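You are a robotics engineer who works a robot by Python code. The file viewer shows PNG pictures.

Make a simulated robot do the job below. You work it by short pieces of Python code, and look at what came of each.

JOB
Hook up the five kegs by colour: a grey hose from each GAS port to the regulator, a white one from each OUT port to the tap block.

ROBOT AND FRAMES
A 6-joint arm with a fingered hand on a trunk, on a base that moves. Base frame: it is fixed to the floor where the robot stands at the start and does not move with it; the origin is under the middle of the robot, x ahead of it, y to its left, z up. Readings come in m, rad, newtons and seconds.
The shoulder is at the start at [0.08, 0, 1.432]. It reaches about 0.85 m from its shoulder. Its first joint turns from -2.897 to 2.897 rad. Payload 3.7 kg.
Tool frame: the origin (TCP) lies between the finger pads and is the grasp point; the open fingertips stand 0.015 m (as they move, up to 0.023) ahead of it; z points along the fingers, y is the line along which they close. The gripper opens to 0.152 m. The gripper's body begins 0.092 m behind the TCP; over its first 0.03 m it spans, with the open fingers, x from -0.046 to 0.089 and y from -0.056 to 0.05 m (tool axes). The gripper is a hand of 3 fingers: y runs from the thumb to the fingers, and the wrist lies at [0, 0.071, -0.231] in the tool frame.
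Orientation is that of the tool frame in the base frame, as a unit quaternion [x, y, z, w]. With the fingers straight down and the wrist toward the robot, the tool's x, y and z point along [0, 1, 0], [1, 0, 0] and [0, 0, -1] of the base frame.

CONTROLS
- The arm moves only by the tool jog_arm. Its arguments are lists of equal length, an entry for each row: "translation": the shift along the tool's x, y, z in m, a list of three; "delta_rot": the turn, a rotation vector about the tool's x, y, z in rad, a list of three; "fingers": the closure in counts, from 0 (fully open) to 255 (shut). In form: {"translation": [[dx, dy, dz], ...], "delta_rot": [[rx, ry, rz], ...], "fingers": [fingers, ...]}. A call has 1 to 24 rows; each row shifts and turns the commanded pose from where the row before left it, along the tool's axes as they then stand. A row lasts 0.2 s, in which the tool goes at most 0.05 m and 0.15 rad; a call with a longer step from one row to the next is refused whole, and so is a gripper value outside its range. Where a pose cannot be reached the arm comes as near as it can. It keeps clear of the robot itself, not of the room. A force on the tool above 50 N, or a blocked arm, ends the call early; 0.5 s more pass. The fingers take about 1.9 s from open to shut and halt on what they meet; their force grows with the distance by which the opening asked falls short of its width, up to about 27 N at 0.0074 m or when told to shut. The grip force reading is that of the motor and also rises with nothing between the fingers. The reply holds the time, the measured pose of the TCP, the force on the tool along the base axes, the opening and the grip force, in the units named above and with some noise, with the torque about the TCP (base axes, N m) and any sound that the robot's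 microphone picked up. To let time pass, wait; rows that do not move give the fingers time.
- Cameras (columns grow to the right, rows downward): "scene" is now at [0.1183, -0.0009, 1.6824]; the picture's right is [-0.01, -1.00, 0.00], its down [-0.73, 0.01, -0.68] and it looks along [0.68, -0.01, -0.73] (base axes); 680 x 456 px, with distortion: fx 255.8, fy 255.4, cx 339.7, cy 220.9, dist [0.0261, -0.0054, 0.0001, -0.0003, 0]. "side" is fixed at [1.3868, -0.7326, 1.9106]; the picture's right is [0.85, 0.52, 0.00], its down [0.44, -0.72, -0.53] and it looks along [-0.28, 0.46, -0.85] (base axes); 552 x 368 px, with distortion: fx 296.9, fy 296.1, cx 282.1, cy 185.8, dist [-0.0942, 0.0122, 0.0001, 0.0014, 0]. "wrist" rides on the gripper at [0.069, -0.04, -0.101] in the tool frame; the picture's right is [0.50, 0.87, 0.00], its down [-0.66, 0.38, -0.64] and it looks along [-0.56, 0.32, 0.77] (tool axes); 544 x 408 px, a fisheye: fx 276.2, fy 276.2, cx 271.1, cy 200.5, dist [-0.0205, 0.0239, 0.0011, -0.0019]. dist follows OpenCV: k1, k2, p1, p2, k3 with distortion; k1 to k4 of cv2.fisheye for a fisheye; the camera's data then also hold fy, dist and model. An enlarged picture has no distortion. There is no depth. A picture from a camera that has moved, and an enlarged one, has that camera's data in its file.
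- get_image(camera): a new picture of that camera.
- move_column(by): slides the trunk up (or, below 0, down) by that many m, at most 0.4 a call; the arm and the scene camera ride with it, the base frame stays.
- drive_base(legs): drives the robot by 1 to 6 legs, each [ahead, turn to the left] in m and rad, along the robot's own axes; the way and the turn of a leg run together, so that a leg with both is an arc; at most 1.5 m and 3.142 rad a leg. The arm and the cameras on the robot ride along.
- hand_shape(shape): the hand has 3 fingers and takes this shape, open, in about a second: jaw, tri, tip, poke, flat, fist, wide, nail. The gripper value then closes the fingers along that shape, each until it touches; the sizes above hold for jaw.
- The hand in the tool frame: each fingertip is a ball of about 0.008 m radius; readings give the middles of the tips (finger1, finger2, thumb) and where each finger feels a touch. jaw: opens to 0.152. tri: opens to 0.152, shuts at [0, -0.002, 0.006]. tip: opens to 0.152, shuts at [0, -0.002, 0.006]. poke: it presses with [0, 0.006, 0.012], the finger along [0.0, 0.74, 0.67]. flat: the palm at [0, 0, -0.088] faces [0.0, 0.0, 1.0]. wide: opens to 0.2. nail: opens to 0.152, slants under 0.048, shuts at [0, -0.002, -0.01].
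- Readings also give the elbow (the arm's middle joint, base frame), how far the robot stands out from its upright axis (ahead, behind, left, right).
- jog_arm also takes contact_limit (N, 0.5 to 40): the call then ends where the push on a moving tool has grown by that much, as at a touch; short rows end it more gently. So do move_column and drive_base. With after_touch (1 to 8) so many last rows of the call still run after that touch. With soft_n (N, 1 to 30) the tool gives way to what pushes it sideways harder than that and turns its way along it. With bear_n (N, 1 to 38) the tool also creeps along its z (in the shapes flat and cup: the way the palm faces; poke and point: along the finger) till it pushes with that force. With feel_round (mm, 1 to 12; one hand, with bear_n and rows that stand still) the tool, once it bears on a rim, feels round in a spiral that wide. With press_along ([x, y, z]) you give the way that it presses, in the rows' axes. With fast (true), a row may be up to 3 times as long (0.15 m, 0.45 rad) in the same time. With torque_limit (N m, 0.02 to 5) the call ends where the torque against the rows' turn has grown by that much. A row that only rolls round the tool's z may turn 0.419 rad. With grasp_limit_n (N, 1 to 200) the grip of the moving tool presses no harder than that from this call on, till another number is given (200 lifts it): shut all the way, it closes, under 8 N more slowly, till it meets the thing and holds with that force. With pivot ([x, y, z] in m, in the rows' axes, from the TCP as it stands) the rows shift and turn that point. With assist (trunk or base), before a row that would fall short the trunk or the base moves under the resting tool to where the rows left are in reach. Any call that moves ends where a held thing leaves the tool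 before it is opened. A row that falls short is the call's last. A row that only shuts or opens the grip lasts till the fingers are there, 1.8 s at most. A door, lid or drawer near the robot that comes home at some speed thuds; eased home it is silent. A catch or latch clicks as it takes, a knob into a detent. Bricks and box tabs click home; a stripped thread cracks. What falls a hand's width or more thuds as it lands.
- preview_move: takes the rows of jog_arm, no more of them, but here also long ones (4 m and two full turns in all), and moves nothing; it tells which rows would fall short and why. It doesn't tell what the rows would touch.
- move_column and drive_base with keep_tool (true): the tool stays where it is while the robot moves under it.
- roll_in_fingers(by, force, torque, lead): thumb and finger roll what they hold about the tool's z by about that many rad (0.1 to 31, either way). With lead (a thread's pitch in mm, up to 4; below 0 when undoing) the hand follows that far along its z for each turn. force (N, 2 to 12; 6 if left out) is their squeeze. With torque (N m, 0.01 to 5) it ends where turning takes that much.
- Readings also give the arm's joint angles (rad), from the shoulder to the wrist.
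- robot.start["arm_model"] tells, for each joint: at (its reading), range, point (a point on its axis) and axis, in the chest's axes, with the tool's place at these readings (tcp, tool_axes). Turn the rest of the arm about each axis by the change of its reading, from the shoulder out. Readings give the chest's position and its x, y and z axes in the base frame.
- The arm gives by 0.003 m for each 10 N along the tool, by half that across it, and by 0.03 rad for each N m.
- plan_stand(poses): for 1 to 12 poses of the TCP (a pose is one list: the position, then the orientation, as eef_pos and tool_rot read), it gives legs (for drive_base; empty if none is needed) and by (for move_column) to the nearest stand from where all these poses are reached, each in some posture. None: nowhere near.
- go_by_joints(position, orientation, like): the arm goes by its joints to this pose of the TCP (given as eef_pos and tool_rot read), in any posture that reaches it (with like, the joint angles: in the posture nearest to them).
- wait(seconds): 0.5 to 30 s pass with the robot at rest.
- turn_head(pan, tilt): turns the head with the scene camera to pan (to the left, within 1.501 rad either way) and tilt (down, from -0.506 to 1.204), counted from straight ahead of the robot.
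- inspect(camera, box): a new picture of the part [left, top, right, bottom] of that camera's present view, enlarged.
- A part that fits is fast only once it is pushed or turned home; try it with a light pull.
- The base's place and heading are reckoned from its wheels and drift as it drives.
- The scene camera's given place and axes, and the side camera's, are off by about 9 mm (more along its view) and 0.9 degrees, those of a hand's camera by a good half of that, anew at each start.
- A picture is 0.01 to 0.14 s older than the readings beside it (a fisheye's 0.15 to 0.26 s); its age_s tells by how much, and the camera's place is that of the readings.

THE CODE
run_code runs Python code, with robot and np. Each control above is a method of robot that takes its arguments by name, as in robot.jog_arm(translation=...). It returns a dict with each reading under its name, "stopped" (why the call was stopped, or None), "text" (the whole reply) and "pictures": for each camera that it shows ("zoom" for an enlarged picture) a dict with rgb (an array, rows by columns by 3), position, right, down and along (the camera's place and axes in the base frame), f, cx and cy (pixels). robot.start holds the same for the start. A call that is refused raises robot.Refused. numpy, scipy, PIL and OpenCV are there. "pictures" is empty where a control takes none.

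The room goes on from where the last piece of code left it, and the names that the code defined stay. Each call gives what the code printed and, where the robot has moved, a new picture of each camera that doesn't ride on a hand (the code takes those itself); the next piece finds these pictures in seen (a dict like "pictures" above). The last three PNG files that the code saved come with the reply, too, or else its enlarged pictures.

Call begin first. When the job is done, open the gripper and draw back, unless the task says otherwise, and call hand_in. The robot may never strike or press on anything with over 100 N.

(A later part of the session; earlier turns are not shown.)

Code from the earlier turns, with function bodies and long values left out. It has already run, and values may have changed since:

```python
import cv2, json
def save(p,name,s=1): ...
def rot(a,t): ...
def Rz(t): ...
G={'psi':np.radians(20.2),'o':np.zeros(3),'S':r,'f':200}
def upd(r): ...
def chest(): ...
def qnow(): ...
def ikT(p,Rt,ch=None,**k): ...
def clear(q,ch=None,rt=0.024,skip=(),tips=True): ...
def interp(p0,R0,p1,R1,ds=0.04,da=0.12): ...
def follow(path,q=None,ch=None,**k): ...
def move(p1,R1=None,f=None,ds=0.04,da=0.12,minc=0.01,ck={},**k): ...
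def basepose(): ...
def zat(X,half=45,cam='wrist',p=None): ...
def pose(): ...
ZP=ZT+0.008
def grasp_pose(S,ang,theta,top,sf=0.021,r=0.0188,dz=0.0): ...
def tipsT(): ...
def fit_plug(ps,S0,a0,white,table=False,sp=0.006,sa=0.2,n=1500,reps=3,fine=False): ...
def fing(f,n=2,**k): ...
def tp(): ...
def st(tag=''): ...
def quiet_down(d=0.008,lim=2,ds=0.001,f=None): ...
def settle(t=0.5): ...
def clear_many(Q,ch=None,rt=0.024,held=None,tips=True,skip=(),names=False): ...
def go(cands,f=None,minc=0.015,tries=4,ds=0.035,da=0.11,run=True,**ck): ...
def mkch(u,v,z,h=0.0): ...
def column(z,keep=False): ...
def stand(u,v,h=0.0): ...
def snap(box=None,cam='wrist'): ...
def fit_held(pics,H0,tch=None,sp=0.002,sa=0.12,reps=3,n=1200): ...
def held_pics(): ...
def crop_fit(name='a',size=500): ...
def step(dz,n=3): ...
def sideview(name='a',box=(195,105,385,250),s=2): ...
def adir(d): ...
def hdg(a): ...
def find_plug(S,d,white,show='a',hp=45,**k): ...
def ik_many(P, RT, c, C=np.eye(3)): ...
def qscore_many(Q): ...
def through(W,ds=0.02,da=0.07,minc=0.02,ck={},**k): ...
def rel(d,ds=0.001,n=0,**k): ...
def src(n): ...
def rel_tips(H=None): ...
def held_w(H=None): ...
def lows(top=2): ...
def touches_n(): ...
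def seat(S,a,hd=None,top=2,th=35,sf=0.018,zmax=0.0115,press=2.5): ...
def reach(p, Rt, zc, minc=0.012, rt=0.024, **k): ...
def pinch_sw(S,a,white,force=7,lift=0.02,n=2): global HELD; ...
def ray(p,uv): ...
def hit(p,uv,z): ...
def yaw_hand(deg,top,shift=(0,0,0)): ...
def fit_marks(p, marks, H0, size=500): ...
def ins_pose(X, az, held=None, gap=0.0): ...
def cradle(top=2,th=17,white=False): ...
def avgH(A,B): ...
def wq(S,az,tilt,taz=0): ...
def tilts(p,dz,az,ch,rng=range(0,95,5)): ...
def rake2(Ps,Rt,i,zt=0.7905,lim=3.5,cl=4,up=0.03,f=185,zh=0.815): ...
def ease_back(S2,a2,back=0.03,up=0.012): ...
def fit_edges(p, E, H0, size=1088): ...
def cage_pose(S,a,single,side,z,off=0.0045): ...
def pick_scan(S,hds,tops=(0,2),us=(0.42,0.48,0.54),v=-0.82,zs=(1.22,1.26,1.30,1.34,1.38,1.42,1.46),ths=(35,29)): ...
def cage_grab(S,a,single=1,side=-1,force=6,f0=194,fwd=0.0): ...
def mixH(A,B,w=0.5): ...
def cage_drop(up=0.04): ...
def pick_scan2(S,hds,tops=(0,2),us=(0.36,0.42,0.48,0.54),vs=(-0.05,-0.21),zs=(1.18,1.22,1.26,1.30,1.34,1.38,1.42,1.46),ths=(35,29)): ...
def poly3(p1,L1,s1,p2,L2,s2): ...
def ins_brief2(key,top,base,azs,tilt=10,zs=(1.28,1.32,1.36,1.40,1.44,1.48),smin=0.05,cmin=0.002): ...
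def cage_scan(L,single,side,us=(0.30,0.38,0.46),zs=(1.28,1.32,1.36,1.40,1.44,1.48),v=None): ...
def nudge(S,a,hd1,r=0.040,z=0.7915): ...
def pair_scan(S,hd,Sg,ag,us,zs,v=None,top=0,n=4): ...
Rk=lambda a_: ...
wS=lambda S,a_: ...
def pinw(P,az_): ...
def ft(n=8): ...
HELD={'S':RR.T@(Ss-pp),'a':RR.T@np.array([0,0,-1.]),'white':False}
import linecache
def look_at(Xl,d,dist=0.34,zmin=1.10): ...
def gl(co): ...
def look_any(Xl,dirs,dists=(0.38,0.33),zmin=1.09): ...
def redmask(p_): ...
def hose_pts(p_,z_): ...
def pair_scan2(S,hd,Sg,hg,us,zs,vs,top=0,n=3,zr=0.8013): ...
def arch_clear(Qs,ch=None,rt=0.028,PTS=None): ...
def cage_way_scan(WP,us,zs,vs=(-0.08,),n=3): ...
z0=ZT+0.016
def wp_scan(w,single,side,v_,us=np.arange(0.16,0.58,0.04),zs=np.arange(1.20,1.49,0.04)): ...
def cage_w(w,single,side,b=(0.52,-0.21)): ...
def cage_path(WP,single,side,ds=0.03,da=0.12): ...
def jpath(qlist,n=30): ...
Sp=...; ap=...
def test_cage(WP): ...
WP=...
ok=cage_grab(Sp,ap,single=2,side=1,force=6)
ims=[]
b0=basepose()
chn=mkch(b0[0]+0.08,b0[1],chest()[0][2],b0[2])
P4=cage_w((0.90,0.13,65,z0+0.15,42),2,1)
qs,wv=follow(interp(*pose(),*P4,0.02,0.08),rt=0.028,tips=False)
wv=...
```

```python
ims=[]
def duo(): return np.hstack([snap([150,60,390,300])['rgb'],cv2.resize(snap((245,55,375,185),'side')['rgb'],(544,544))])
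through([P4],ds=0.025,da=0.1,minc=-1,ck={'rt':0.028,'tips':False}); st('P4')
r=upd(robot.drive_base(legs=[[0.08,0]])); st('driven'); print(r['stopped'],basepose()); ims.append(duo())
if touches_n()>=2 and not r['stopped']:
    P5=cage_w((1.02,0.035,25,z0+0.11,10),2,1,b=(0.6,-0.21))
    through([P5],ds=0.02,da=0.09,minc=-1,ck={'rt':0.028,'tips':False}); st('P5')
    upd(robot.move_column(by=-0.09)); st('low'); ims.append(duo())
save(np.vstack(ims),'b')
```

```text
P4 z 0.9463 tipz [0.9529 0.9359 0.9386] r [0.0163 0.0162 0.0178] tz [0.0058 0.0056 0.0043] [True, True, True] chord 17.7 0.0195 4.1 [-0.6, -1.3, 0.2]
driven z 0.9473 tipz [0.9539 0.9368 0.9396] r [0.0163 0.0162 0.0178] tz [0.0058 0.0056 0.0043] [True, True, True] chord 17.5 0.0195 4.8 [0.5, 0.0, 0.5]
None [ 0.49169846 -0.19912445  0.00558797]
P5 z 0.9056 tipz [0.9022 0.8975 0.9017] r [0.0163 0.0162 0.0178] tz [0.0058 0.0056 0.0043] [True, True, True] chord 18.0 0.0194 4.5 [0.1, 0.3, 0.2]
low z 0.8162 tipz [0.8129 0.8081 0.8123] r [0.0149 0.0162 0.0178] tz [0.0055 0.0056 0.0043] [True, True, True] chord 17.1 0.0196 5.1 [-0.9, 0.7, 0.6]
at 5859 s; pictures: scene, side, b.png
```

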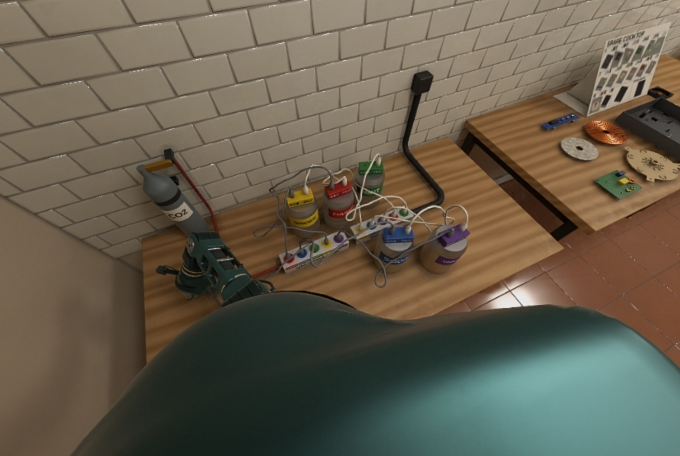

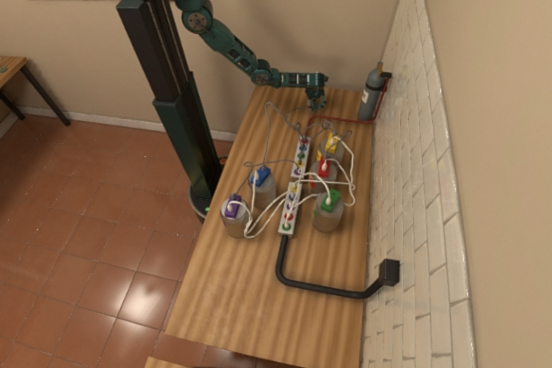

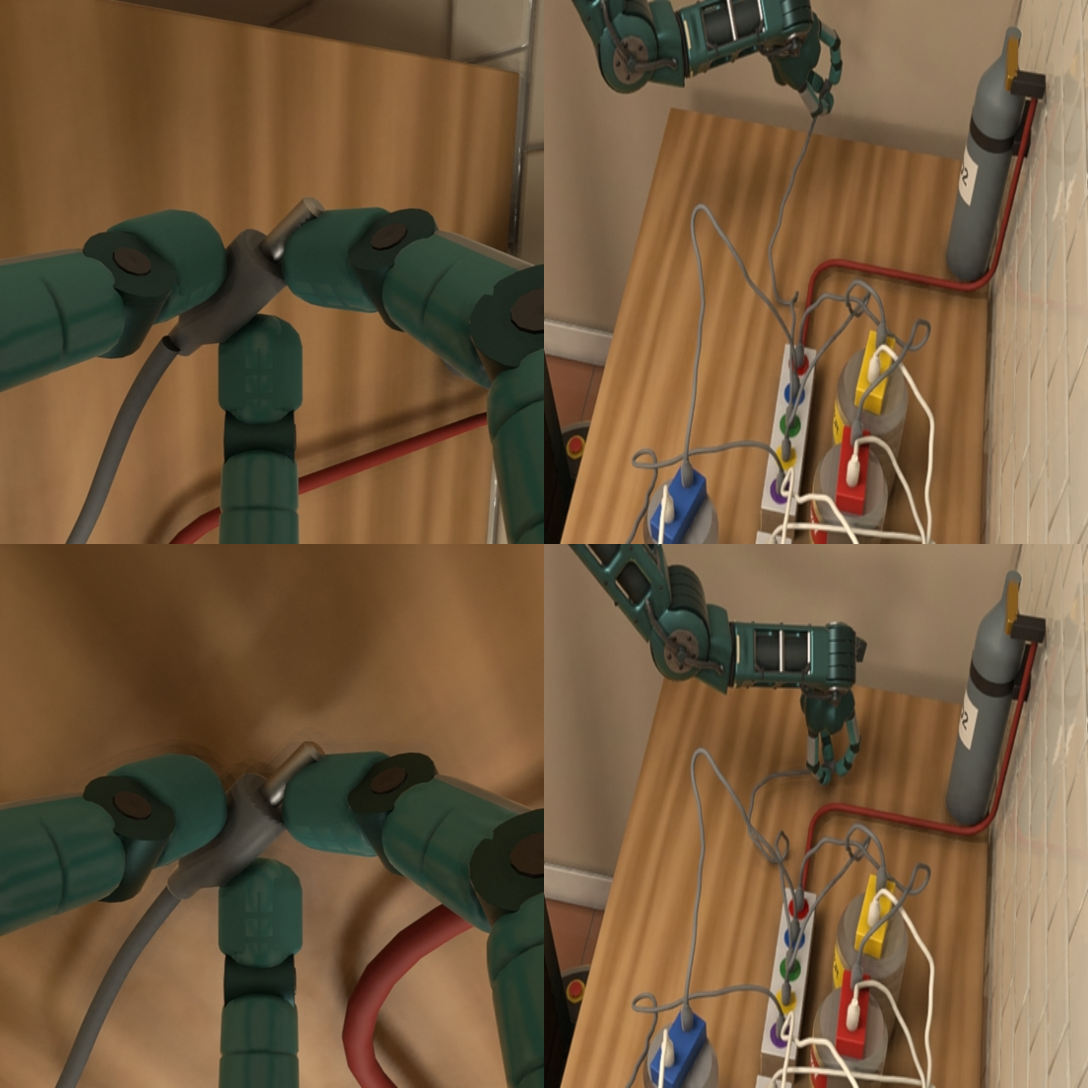

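```python
quiet_down(0.012,1.5,0.002); st('down1')
cage_drop(0.05); st('dropped')
save(duo(),'b')
```

```text
down1 z 0.8039 tipz [0.8006 0.7958 0.8   ] r [0.0149 0.0162 0.0178] tz [0.0055 0.0056 0.0043] [True, True, True] chord 17.6 0.0196 4.6 [-0.7, 1.4, -0.1]
down z 0.798 tipz [0.7959 0.7902 0.7941] r [0.0153 0.0167 0.0178] tz [0.0043 0.0053 0.0043] [True, True, True] chord 19.1 0.0203 4.5 [0.3, 0.7, 0.8]
dropped z 0.8482 tipz [0.8472 0.8366 0.8422] r [0.0259 0.0261 0.0261] tz [0.0048 0.0076 0.0065] [False, False, False] chord None 0.0344 0.1 [-0.3, 0.4, 0.0]
at 5869 s; pictures: scene, side, a.png, b.png
```

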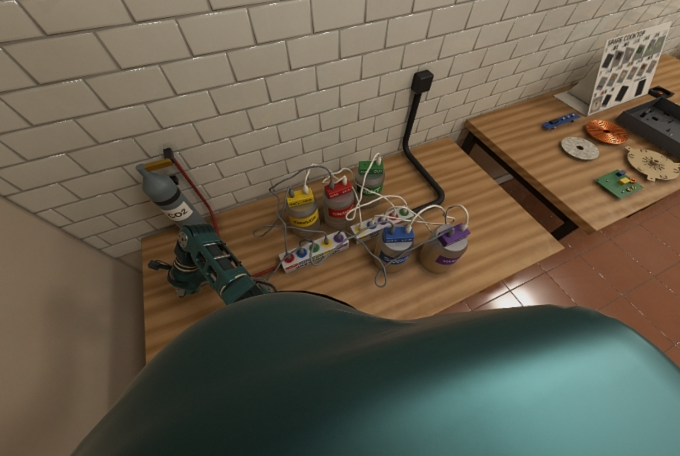

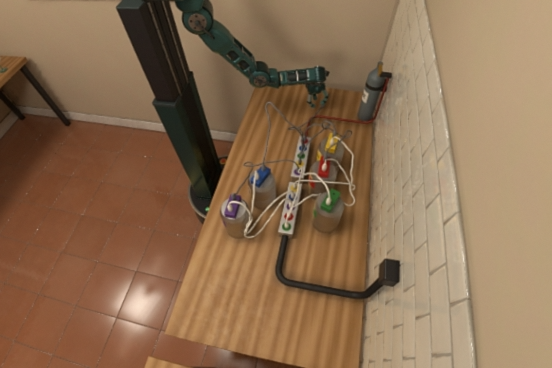

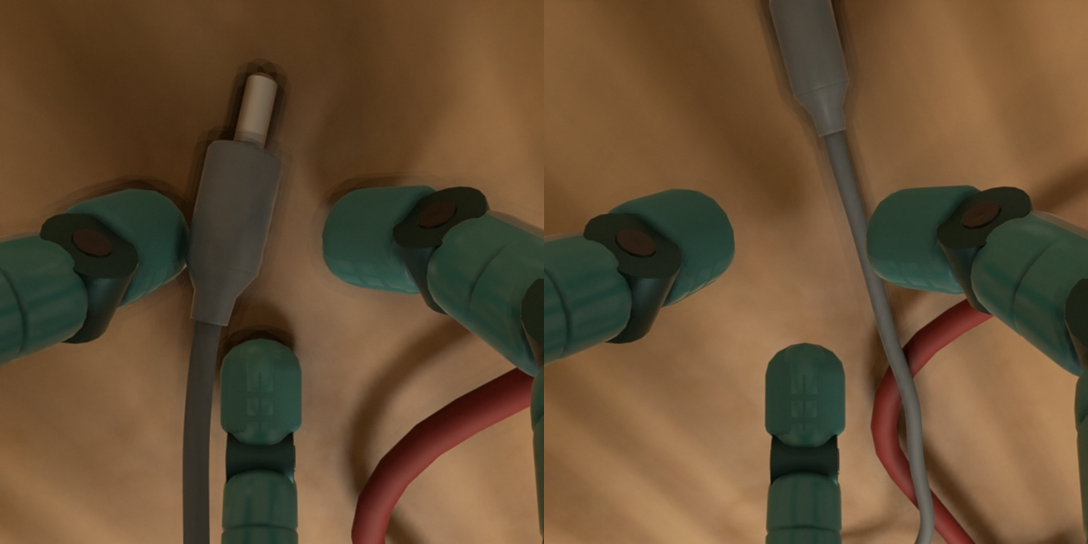

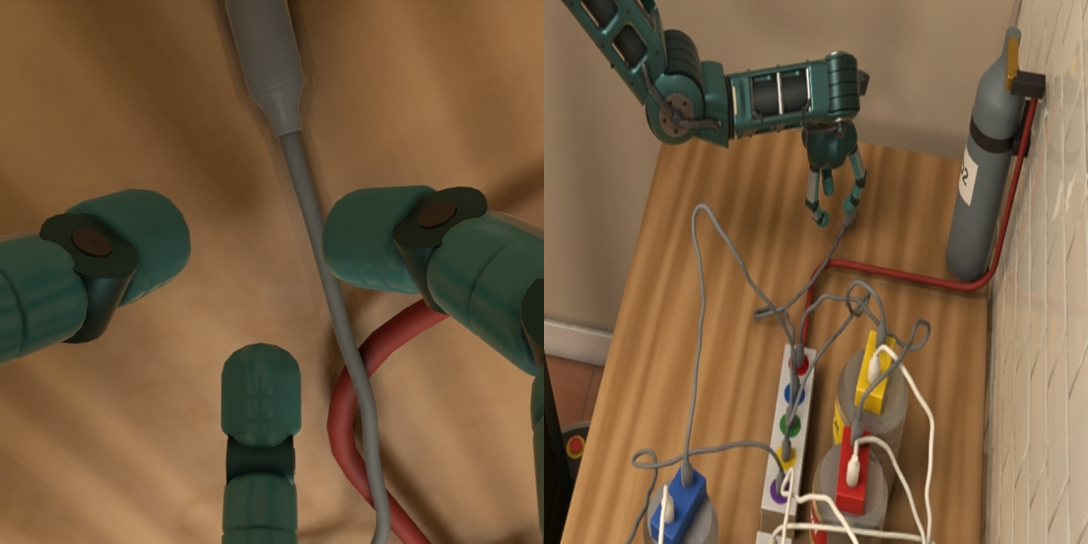

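```python
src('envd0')
rel([0,0.02,0.04],0.01); fing(120); w_=snap(); save(w_,'b',2)
print(pose()[0])
```

```text
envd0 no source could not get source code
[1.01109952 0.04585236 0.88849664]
at 5871 s; pictures: scene, side, b.png
```

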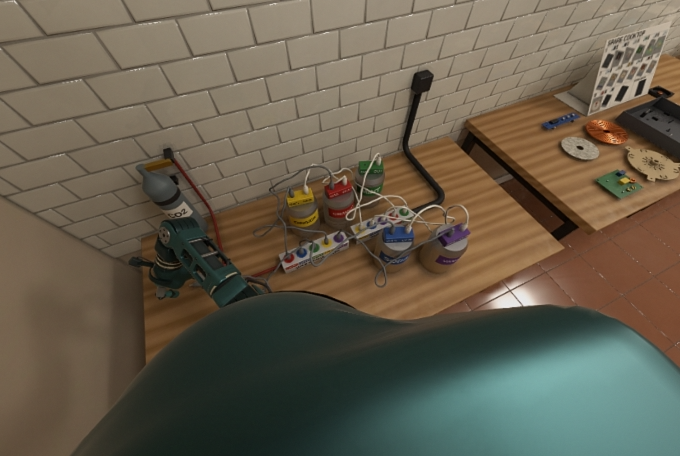

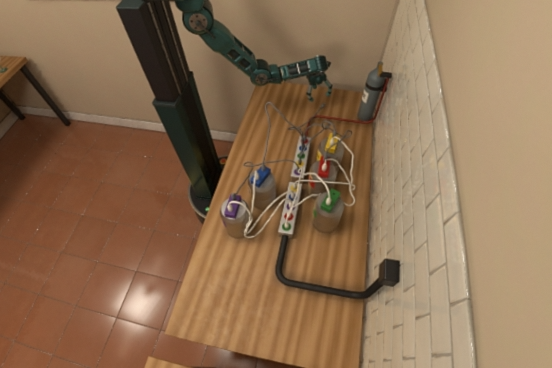

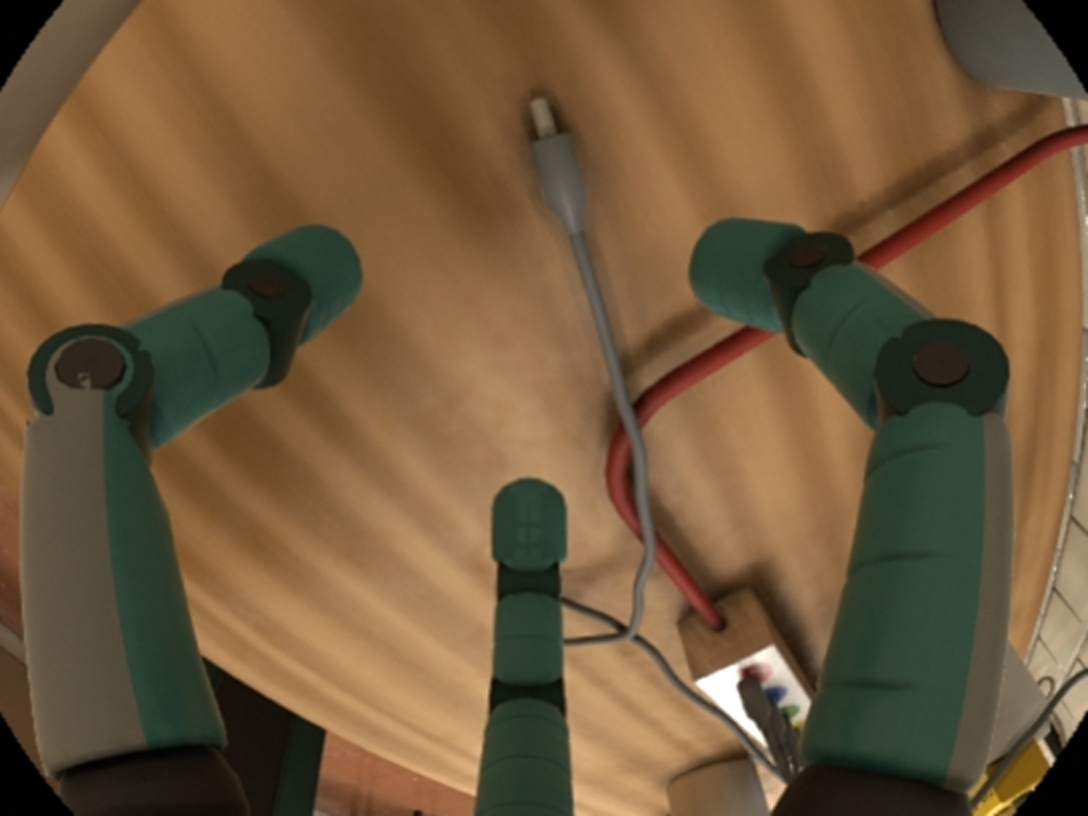

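```python
Sg0=hit(w_,np.array([551,138])/2,ZP); Sn=hit(w_,np.array([574,232])/2,ZP); print(Sg0,hdg(Sg0-Sn))
Sp,ap=find_plug(Sg0,hdg(Sg0-Sn),False)
Zc=snap([300,50,544,294]); Sr=snap((295,105,385,165),'side')
for z_ in (0.792,0.7965,0.801):
    row=[]
    for p_ in (Zc,Sr):
        A_=hose_pts(p_,z_); a_=A_[(A_[:,0]>1.04)&(A_[:,0]<1.22)&(abs(A_[:,1]+0.04)<0.04)]; f_=np.polyfit(a_[:,0]-1.1,a_[:,1],1); row.append(f_.round(4).tolist())
    print(z_,row)
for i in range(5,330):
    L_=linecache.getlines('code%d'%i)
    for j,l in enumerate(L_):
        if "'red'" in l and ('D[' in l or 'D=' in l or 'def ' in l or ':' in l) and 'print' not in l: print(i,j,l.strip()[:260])
```

```text
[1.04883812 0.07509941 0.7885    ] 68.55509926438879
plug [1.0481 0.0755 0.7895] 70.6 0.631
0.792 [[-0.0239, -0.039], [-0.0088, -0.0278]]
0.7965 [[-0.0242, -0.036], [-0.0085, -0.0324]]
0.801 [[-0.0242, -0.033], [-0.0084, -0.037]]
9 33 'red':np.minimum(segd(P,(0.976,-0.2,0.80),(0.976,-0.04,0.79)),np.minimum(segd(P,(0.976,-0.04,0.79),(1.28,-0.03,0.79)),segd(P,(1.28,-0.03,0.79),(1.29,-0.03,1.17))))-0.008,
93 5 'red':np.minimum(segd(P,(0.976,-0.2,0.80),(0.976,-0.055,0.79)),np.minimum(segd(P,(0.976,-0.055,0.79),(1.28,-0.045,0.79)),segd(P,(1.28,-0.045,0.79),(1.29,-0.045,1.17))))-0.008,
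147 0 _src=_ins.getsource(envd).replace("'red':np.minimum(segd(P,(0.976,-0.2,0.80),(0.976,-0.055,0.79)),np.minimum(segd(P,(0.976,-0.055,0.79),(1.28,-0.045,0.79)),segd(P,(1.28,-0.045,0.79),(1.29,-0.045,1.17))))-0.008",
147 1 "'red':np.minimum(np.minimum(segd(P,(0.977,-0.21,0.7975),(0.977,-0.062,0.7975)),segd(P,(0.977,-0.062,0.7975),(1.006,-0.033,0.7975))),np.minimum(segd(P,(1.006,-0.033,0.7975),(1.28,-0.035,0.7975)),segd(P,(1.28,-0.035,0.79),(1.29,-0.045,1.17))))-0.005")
at 5871 s; pictures: a.png
```

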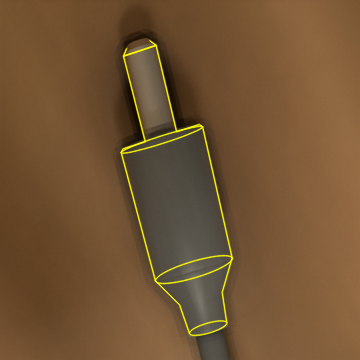

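```python
b0=basepose(); print(b0,chest()[0])
def pair3(S,hd,Sg,hg,us,zs,top=0,n=4,zr=0.8023):
    res=[]
    PP=[grasp_pose(S,np.radians(hd),np.radians(35),top,dz=d) for d in (0.06,0,0.04)]+[grasp_pose(Sg,np.radians(hg),np.radians(th),top,dz=zr-ZP+d) for th,d in ((35,0.025),(29,0))]
    path=[PP[0]]
    for i in range(len(PP)-1): path+=interp(*PP[i],*PP[i+1],0.03,0.15)
    for u_ in us:
        for z_ in zs:
            ch=mkch(u_,b0[1],z_); Qs=ik_many(np.array([x[0] for x in path]),np.array([x[1] for x in path]),ch[0]); s_=qscore_many(Qs).min()
            if not s_>0.02 or Qs[:,1].min()<-0.32 or np.abs(np.diff(Qs,axis=0)).max()>0.8: continue
            cl=clear_many(Qs,ch,rt=0.02,tips=False,names=True,skip=('table',)); res.append((round(float(s_),2),round(float(u_),2),round(float(z_),2),cl,arch_clear(Qs,ch),Qs[2].round(2).tolist(),Qs[-1].round(2).tolist()))
    for x in sorted(res,reverse=True)[:n]: print('   ',x)
for top in (0,1,2):
    print('top',top); pair3(Sp,70,[1.13,-0.036],-1,(0.40,0.44,0.49,0.53,0.57),np.arange(1.10,1.49,0.03),top)
print('here'); pair3(Sp,70,[1.13,-0.036],-1,(b0[0],),np.arange(1.10,1.49,0.03),0,8)
```

```text
[ 0.49160239 -0.19909668  0.00558797] [ 0.49163159 -0.20295662  1.3887    ]
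top 0
    (0.18, 0.57, 1.37, (0.005, 'red', 'f2k1', 2), (0.068, 'upper', 2), [-0.19, 0.37, 0.94, 0.73, -1.62, -0.36], [-0.37, 0.01, 1.41, 0.53, -0.69, 0.81])
    (0.16, 0.57, 1.4, (0.005, 'red', 'f2k1', 2), (0.065, 'elbow', 5), [-0.19, 0.44, 0.67, 0.73, -1.49, -0.49], [-0.37, 0.04, 1.25, 0.63, -0.58, 0.7])
    (0.14, 0.53, 1.34, (0.005, 'red', 'f2k1', 2), (0.074, 'upper', 2), [-0.17, 0.49, 0.85, 0.73, -1.66, -0.35], [-0.33, 0.1, 1.42, 0.52, -0.79, 0.83])
    (0.12, 0.49, 1.31, (0.005, 'red', 'f2k1', 2), (0.077, 'upper', 2), [-0.16, 0.64, 0.7, 0.72, -1.67, -0.36], [-0.29, 0.21, 1.39, 0.51, -0.88, 0.84])
top 1
    (0.45, 0.53, 1.34, (-0.0098, 'red', 'cam', 2), (0.131, 'elbow', 0), [-0.36, 0.12, 1.41, -0.04, -0.74, -1.6], [-0.63, 0.3, 1.15, -0.87, -1.41, 0.06])
    (0.45, 0.49, 1.31, (-0.0098, 'red', 'cam', 2), (0.141, 'fore', 0), [-0.32, 0.23, 1.38, 0.0, -0.82, -1.65], [-0.57, 0.39, 1.11, -0.86, -1.41, -0.02])
    (0.41, 0.44, 1.25, (-0.0098, 'red', 'cam', 2), (0.147, 'fore', 0), [-0.28, 0.38, 1.38, 0.03, -0.97, -1.7], [-0.51, 0.52, 1.12, -0.84, -1.46, -0.17])
    (0.4, 0.57, 1.37, (-0.0098, 'red', 'cam', 2), (0.116, 'elbow', 0), [-0.4, 0.03, 1.41, -0.09, -0.65, -1.52], [-0.69, 0.22, 1.14, -0.87, -1.41, 0.17])
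top 2
here
    (0.12, 0.49, 1.31, (0.005, 'red', 'f2k1', 2), (0.078, 'upper', 2), [-0.16, 0.63, 0.72, 0.72, -1.68, -0.36], [-0.29, 0.21, 1.4, 0.51, -0.88, 0.84])
    (0.04, 0.49, 1.28, (0.005, 'red', 'f2k1', 2), (0.086, 'elbow', 0), [-0.16, 0.58, 0.92, 0.74, -1.79, -0.25], [-0.29, 0.2, 1.52, 0.47, -0.98, 0.91])
at 5871 s; pictures: none, as the robot has not moved
```

```python
fing(200); column(1.47)
c_,C_=chest(); print(clear(qnow(),(c_+[0.075,0,0],C_),rt=0.024),arch_clear([qnow()],(c_+[0.075,0,0],C_)))
stand(0.566,basepose()[1]); G['top']=0
pair3(Sp,70,[1.13,-0.036],-1,(basepose()[0],),np.arange(1.30,1.45,0.015),0,4)
ph,Rh=grasp_pose(Sp,np.radians(70),np.radians(35),0,dz=0.06)
cands=[q_ for q_ in ikT(ph+[0,0,chest()[0][2]-1.375],Rh) if q_[4]<0]; Qp=go(cands,rt=0.024,run=False); print(arch_clear(Qp),cands[0].round(2))
```

```text
(0.0329, 'co2', 'f1k1') (0.133, 'upper', 0)
base [ 0.567 -0.2    0.004]
    (0.21, 0.57, 1.39, (0.005, 'red', 'f2k1', 2), (0.066, 'upper', 3), [-0.19, 0.43, 0.75, 0.73, -1.53, -0.45], [-0.37, 0.04, 1.3, 0.6, -0.62, 0.73])
    (0.2, 0.57, 1.37, (0.005, 'red', 'f2k1', 2), (0.067, 'upper', 2), [-0.19, 0.39, 0.88, 0.73, -1.6, -0.39], [-0.37, 0.02, 1.38, 0.55, -0.67, 0.79])
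    (0.16, 0.57, 1.36, (0.005, 'red', 'f2k1', 2), (0.071, 'upper', 2), [-0.19, 0.36, 0.98, 0.73, -1.66, -0.34], [-0.37, 0.01, 1.45, 0.51, -0.72, 0.84])
    (0.11, 0.57, 1.34, (0.005, 'red', 'f2k1', 2), (0.073, 'upper', 2), [-0.19, 0.34, 1.07, 0.74, -1.71, -0.29], [-0.37, 0.0, 1.52, 0.48, -0.77, 0.88])
(0.075, 'elbow', 336) [-0.19  0.32  1.22  0.76 -1.8  -0.19]
at 5877 s; pictures: scene, side
```

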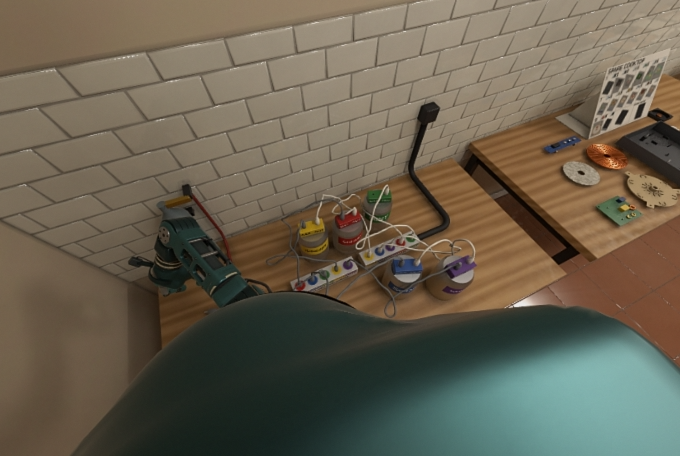

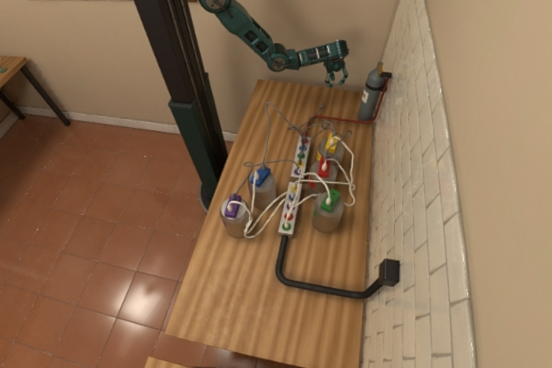

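```python
Sr0=np.array([1.13,-0.036,0.8103]); ar0=adir(-1)
ph,Rh=grasp_pose(Sr0,np.radians(-1),np.radians(33),0,dz=0.8023-ZP+0.045)
reach(ph+[0,0.03,0],Rh,1.38); st('hover'); fing(150)
HP=[]
for dv in (0.035,-0.005):
    move(ph+[0,dv,0],Rh,ds=0.01,minc=0.003,ck={'rt':0.04}); settle(); HP.append(zat(Sr0*[1,1,0]+[0,0,0.7975],70))
save(np.hstack([x['rgb'] for x in HP]),'a'); sideview('b',(245,55,395,195),1); print([x['position'].round(3) for x in HP])
```

```text
posture [[-0.44, 0.06, 1.54, 0.39, -0.86, 1.07]]
hover z 0.8594 tipz [0.8756 0.8468 0.8461] r [0.024  0.0235 0.0251] tz [0.007  0.0046 0.006 ] [False, False, False] chord None 0.034 0.1 [-0.2, 0.7, -0.3]
[array([1.054, 0.061, 0.941]), array([1.056, 0.021, 0.941])]
at 5886 s; pictures: scene, side, a.png, b.png
```

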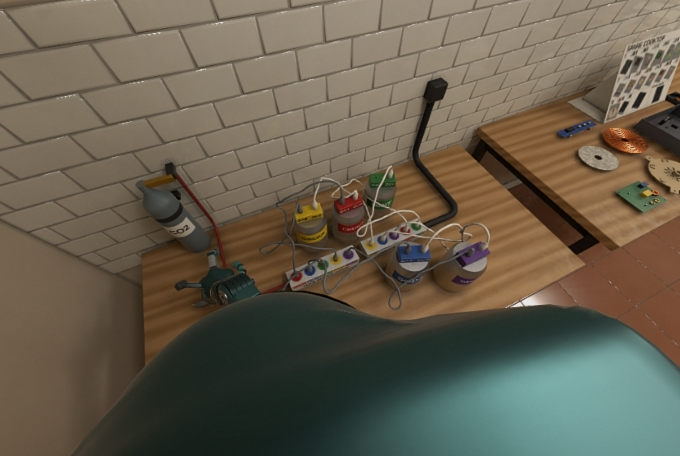

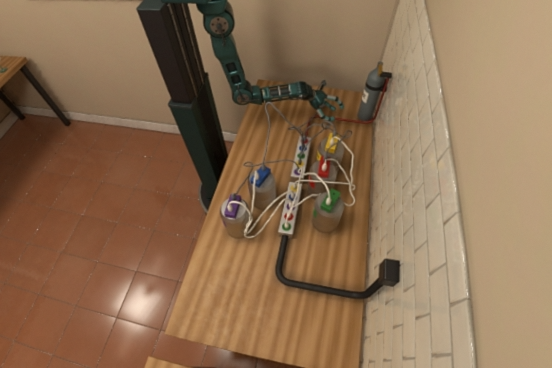

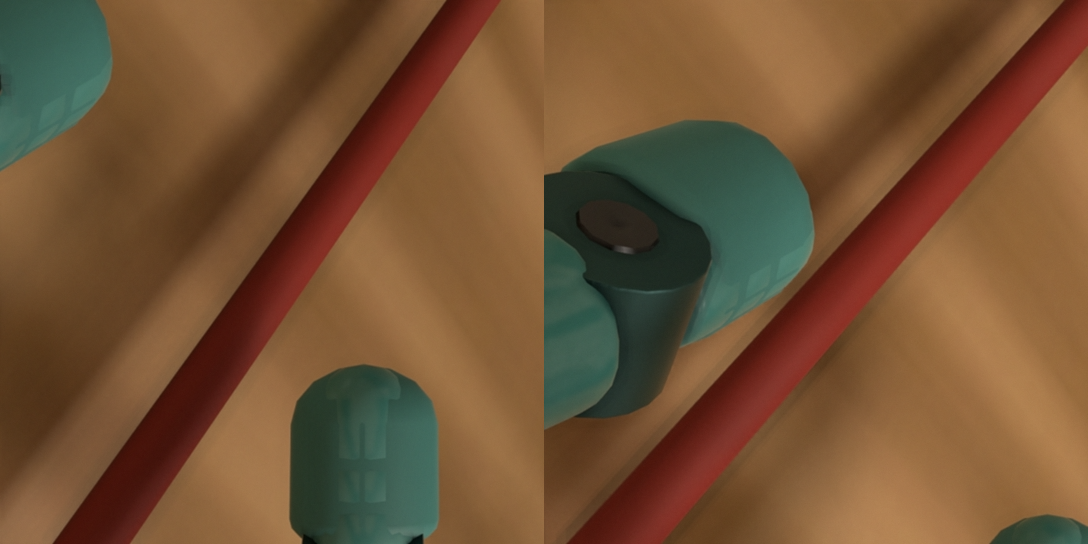

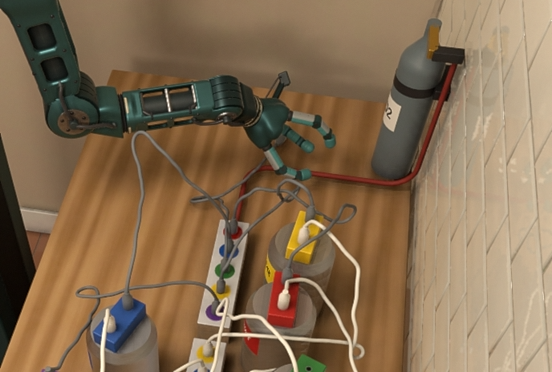

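```python
from scipy.optimize import least_squares
def hose_edges(p_):
    im_=p_['rgb'].astype(float); m_=(im_[...,0]>2.15*im_[...,1])&(im_[...,0]>35); m_=cv2.morphologyEx(m_.astype(np.uint8),cv2.MORPH_OPEN,np.ones((5,5),np.uint8))>0; E=[]
    for r_ in range(10,m_.shape[0]-10,6):
        xs=np.nonzero(m_[r_])[0]
        if len(xs)>20 and xs[-1]-xs[0]<len(xs)+3 and xs[0]>2 and xs[-1]<m_.shape[1]-3: E+=[(xs[0]-0.5,r_,1),(xs[-1]+0.5,r_,-1)]
    return E
def fit_hose(pics,fixr=None):
    Ed=[(p_['position'],np.array([ray(p_,np.array(e_[:2],float)) for e_ in hose_edges(p_)]),np.array([e_[2] for e_ in hose_edges(p_)])) for p_ in pics]
    def res(x):
        A_=np.array([1.13,x[0],x[1]]); d_=np.array([1,x[2],0.]); d_/=np.linalg.norm(d_); out=[]
        for o_,Dr,sg in Ed:
            n_=np.cross(Dr,d_); n_/=np.linalg.norm(n_,axis=1)[:,None]; out.append(np.abs(n_@(A_-o_))-(fixr or x[3]))
        return np.concatenate(out)*1000
    s_=least_squares(res,[-0.036,0.7975,-0.02,0.005],loss='soft_l1',f_scale=0.1,x_scale=[1e-3,1e-3,1e-2,1e-3]); print('hose v,z,slope,r',s_.x.round(4),'rms',np.sqrt(np.mean(s_.fun**2)).round(3),len(s_.fun)); return s_.x
hx=fit_hose(HP); fit_hose(HP,0.005); fit_hose(HP[:1],0.005); fit_hose(HP[1:],0.005)
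```

```text
hose v,z,slope,r [-0.0359  0.7985 -0.0281  0.0049] rms 0.059 338
hose v,z,slope,r [-0.0361  0.798  -0.0277  0.005 ] rms 0.157 338
hose v,z,slope,r [-0.0393  0.7933 -0.0274  0.005 ] rms 0.048 176
hose v,z,slope,r [-0.0372  0.795  -0.0287  0.005 ] rms 0.048 162
at 5886 s; pictures: none, as the robot has not moved
```

```python
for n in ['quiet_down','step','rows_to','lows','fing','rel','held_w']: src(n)
fing(200)
ph2,Rh2=grasp_pose(Sp,np.radians(70),np.radians(35),0,dz=0.06)
p_,R_=pose(); through([(p_+[-0.01,0.02,0.015],R_),(ph2+[0,0,0.015],Rh2),(ph2,Rh2)],ds=0.02,da=0.08,minc=0.008,ck={'rt':0.024}); fing(120); settle()
Sp,ap=find_plug(Sp,70,False); print(qnow().round(2)); sideview('b',(245,55,395,195),1)
```

```text
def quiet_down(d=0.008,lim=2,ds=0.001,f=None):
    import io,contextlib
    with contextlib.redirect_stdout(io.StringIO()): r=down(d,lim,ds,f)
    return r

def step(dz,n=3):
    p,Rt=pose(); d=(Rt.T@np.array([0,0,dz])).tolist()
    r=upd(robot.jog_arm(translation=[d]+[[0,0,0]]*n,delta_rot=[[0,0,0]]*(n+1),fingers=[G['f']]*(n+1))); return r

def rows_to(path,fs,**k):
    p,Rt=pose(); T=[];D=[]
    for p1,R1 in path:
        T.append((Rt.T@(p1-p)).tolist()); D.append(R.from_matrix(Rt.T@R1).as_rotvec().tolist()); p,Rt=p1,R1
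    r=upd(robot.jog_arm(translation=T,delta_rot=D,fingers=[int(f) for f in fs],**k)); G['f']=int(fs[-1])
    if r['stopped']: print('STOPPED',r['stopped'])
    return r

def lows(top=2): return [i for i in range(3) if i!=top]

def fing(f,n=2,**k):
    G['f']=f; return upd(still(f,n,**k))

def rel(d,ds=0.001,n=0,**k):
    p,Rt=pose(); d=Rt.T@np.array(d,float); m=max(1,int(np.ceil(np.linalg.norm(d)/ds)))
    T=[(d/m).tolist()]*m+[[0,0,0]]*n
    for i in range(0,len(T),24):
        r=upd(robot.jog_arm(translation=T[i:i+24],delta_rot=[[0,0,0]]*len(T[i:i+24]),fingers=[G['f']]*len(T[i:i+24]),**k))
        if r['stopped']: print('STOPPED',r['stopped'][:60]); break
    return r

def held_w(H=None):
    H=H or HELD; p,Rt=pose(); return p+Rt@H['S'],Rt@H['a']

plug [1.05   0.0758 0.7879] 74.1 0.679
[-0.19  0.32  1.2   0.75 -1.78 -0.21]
at 5893 s; pictures: scene, side, a.png, b.png
```

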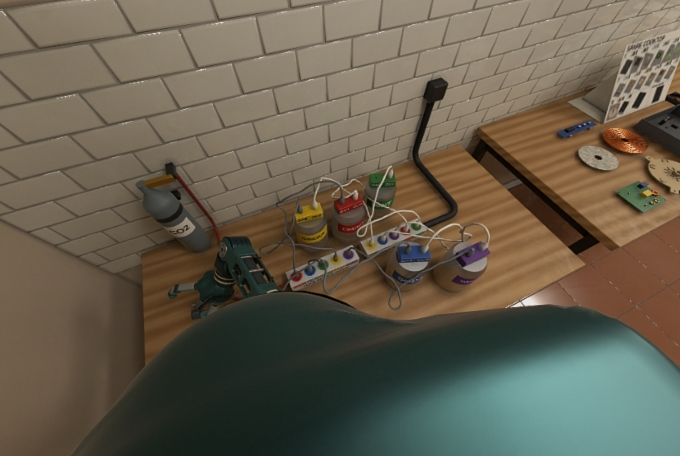

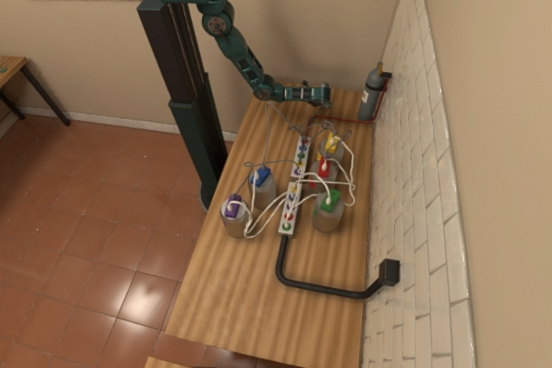

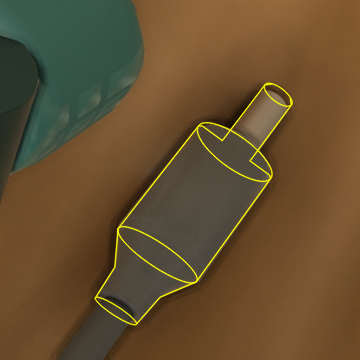

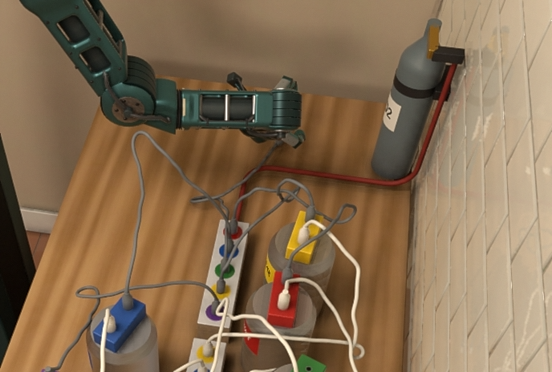

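```python
pg,Rg_=grasp_pose(Sp,np.radians(71),np.radians(35),0,sf=0.018); qg=[q_ for q_ in ikT(pg,Rg_) if q_[4]<0][0]; print(qg.round(2),clear_many(qg[None],rt=0.022,tips=False,names=True,skip=('table',)))
ok=seat(Sp,ap,71,0); print(ok, G['S']['wrist_force'])
z=snap([185,105,385,305]); r_=fit_plug([z],Sp,ap,False,table=True,sp=0.002); print(r_[0].round(4),hdg(r_[1]),r_[2],'behind',(r_[0]-tipsT()[lows(0)].mean(0))@r_[1]*1000); save(z,'a')
```

```text
[-0.2   0.44  0.76  0.73 -1.55 -0.44] (0.008, 'red', 'f2k1', 0)
208 z 0.8025 tipz [0.8163 0.7892 0.7902] r [0.0213 0.0218 0.022 ] tz [0.0063 0.0067 0.006 ] [False, False, True] chord None 0.0289 0.0 [-0.4, 0.4, 0.5]
219 z 0.7995 tipz [0.8103 0.79   0.7896] r [0.0172 0.0171 0.0171] tz [0.0058 0.005  0.0045] [False, True, True] chord 22.1 0.0218 1.5 [-0.9, 0.8, 2.9]
True [-0.9, 0.8, 2.9]
[1.0532 0.0766 0.787 ] 74.12494333904625 0.563 behind 18.411169609488407
at 5906 s; pictures: scene, side, a.png
```

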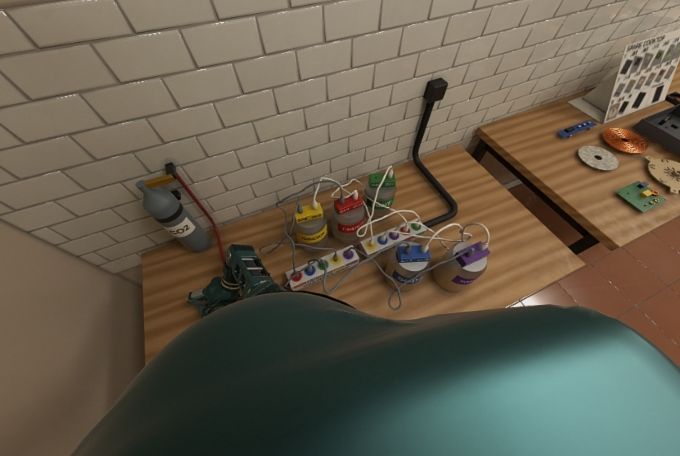

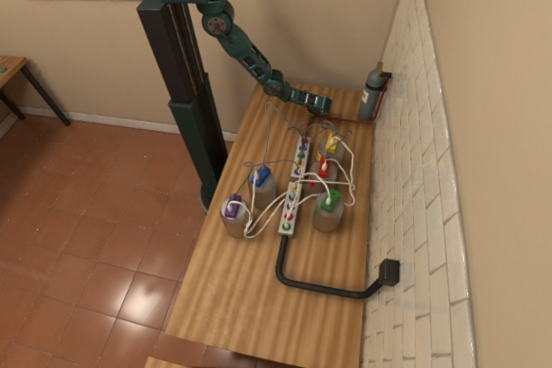

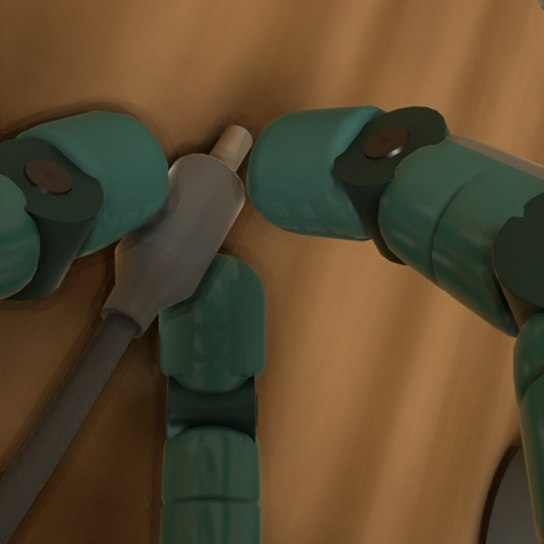

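```python
aR=np.array([1,hx[2],0.]); aR/=np.linalg.norm(aR); ZR=hx[1]+0.005+0.0078
def hose_pt(u_): return np.array([u_,hx[0]+hx[2]*(u_-1.13),ZR])
def over_hose(uT,dz):
    # pose with the plug along the hose and the middle of the lower tips over it
    p_,R_=pose(); S_,a_=held_w(); Tt=R_.T@(tipsT()[lows(0)].mean(0)-p_)
    Ry_=Rz(np.radians(hdg(aR)-hdg(a_))); a1=Ry_@a_; ax=np.cross(a1,aR); sn_=np.linalg.norm(ax); R1=(rot(ax/sn_,np.arcsin(sn_)) if sn_>1e-4 else np.eye(3))@Ry_@R_
    tgt=hose_pt(uT)+[0,0,dz]; Sa=HELD['S']-HELD['a']*((HELD['S']-Tt)@HELD['a'])
    pxy=tgt-R1@Tt; pz=tgt-R1@Sa; return np.array([pxy[0],pxy[1],pz[2]]),R1
Sp,ap=r_[0],r_[1]; Sp[2]=ZP
pinch_sw(Sp,ap,False,force=6,lift=0.034,n=1)
if touches_n()>=2:
    p1,R1=over_hose(1.115,0.014); print('hand pitch',np.degrees(np.arcsin(-R1[2,2])).round(1),'heading',hdg(R1[:,2]))
    through([(p1,R1)],ds=0.015,da=0.09,minc=0.002,ck={'rt':0.02,'tips':False}); st('over')
    H_=fit_held(held_pics()[:1],HELD,tp(),sa=0.15); rel_tips(H_); HELD=H_; crop_fit('b'); S_,a_=held_w(); print(S_.round(4),hdg(a_),np.degrees(np.arcsin(a_[2])))
    save(snap([150,70,390,310]),'c')
```

```text
pinched z 0.7982 tipz [0.8048 0.789  0.7892] r [0.0099 0.0164 0.0149] tz [0.0026 0.0045 0.0051] [False, True, True] chord 17.2 0.0193 5.7 [-0.9, -0.1, 3.5]
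lifted z 0.8315 tipz [0.8374 0.8223 0.8218] r [0.0092 0.0164 0.016 ] tz [0.0029 0.0045 0.0052] [True, True, True] chord 13.5 0.0174 5.6 [-0.3, -0.6, -0.4]
held [ 0.5  0.7 20.4] [0.391 0.248 0.886] th 27.6 score 0.495 off []
tips (behind shoulder, left, up) mm [[11.7, 0.1, 15.6], [17.9, -14.2, -0.6], [18.0, 13.7, -0.8]]
hand pitch 27.6 heading -0.5549612475594371
over z 0.8329 tipz [0.8397 0.8236 0.8232] r [0.0092 0.0164 0.016 ] tz [0.0029 0.0045 0.0052] [True, True, True] chord 14.2 0.0173 6.0 [-0.3, 0.1, -0.4]
held [ 0.3  0.3 20.8] [0.41  0.218 0.886] th 27.7 score 0.556 off []
tips (behind shoulder, left, up) mm [[11.8, 0.5, 16.1], [18.6, -13.8, 0.2], [17.7, 14.1, -0.6]]
[ 1.1338 -0.0363  0.8236] 0.0004186906932201412 0.22246916206764428
at 5913 s; pictures: scene, side, a.png, b.png, c.png
```

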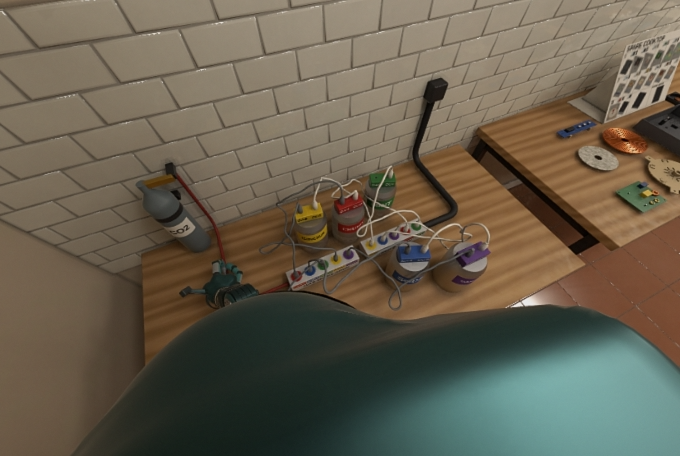

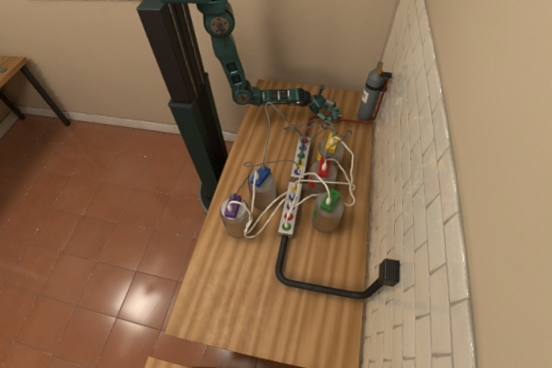

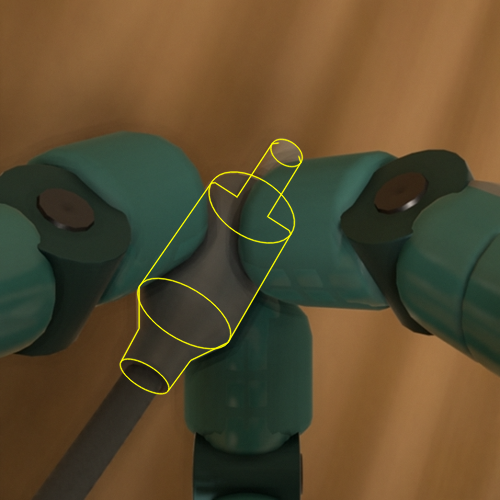

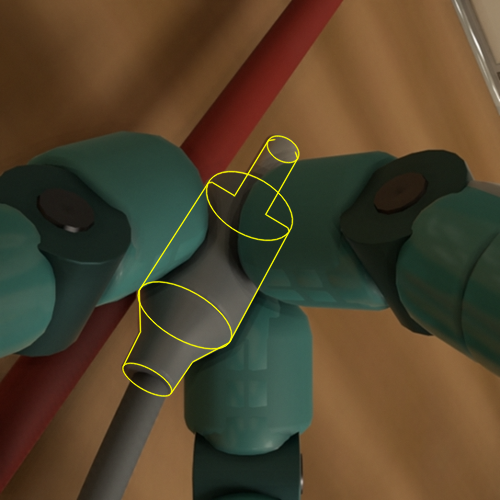

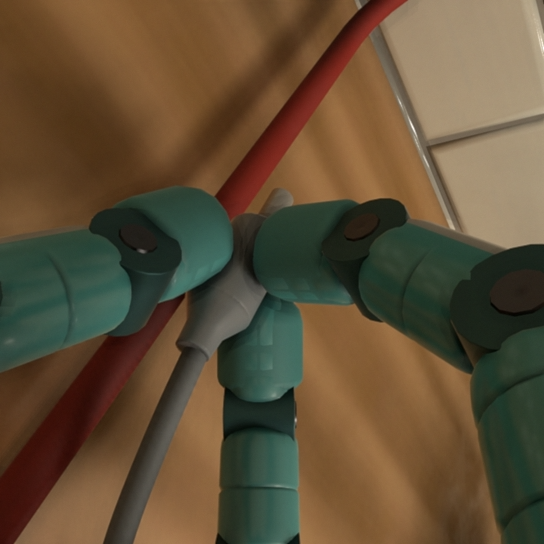

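```python
p1,R1=over_hose(1.115,0.002)
through([(p1,R1),(p1,R1),(p1,R1)],ds=0.004,da=0.05,minc=-1,ck={'rt':0.02,'tips':False}); 
def rl(tag):
    T_=tipsT(); Tm=T_[lows(0)].mean(0); F_=G['S'].get('mean force',G['S']['wrist_force'])
    print(tag,'low z-axis %.1f lat %.1f gap %.1f top %.1f'%((Tm[2]-ZR)*1000,(Tm[1]-hose_pt(Tm[0])[1])*1000,np.linalg.norm(T_[1]-T_[2])*1000,(T_[0,2]-ZR)*1000),F_,G['S']['grip_force'],[x is not None for x in tp()]); return (Tm[2]-ZR)*1000,F_
rl('above')
for i in range(5):
    step(-0.001,2); d_,F_=rl('dn')
    if F_[2]>1.0: break
fing(255,2,grasp_limit_n=2); rl('2N')
for i in range(12):
    step(-0.0012,2); d_,F_=rl('press')
    if F_[2]>7 or d_<-7.2 or abs(F_[1])>3: break
z=snap([185,105,385,305]); save(z,'a')
```

```text
above low z-axis 2.6 lat 0.7 gap 28.0 top 18.8 [0.09, -0.04, -0.11] 5.9 [True, True, True]
dn low z-axis 1.3 lat 1.2 gap 28.0 top 17.6 [0.22, -0.31, 0.31] 5.6 [True, True, True]
dn low z-axis 0.2 lat 1.0 gap 28.0 top 15.8 [0.23, -0.1, 0.97] 6.3 [True, True, True]
dn low z-axis 0.0 lat 0.9 gap 27.3 top 15.1 [-0.23, -0.03, 2.19] 5.6 [True, True, True]
2N low z-axis -0.4 lat 0.7 gap 27.6 top 18.3 [-0.11, -0.01, 2.57] 2.6 [False, True, True]
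press low z-axis -1.5 lat 1.6 gap 28.7 top 18.4 [0.18, -0.06, 2.31] 1.8 [False, True, True]
press low z-axis -3.6 lat 0.0 gap 28.7 top 17.0 [-0.5, 0.08, 0.56] 1.8 [True, True, True]
press low z-axis -4.0 lat -0.5 gap 28.4 top 16.4 [-0.36, 0.15, 0.44] 1.6 [True, True, True]
press low z-axis -5.3 lat -0.0 gap 27.0 top 15.6 [-0.22, -0.04, 1.92] 1.6 [True, True, True]
press low z-axis -6.1 lat 0.2 gap 25.7 top 15.1 [-0.35, 0.08, 2.94] 2.4 [True, True, True]
press low z-axis -5.4 lat 0.6 gap 27.0 top 15.5 [-0.91, 0.01, 3.89] 1.6 [True, True, True]
press low z-axis -5.5 lat -1.0 gap 25.7 top 15.2 [0.13, -0.6, 4.58] 1.8 [True, True, True]
press low z-axis -6.6 lat 0.1 gap 25.4 top 14.7 [-1.92, -0.41, 5.7] 1.8 [True, True, True]
press low z-axis -6.9 lat -0.0 gap 25.4 top 16.0 [-1.46, -0.69, 6.32] 2.4 [True, True, False]
press low z-axis -8.1 lat 0.3 gap 25.4 top 14.8 [-2.25, -0.91, 7.55] 2.1 [True, True, False]
at 5926 s; pictures: scene, side, a.png
```

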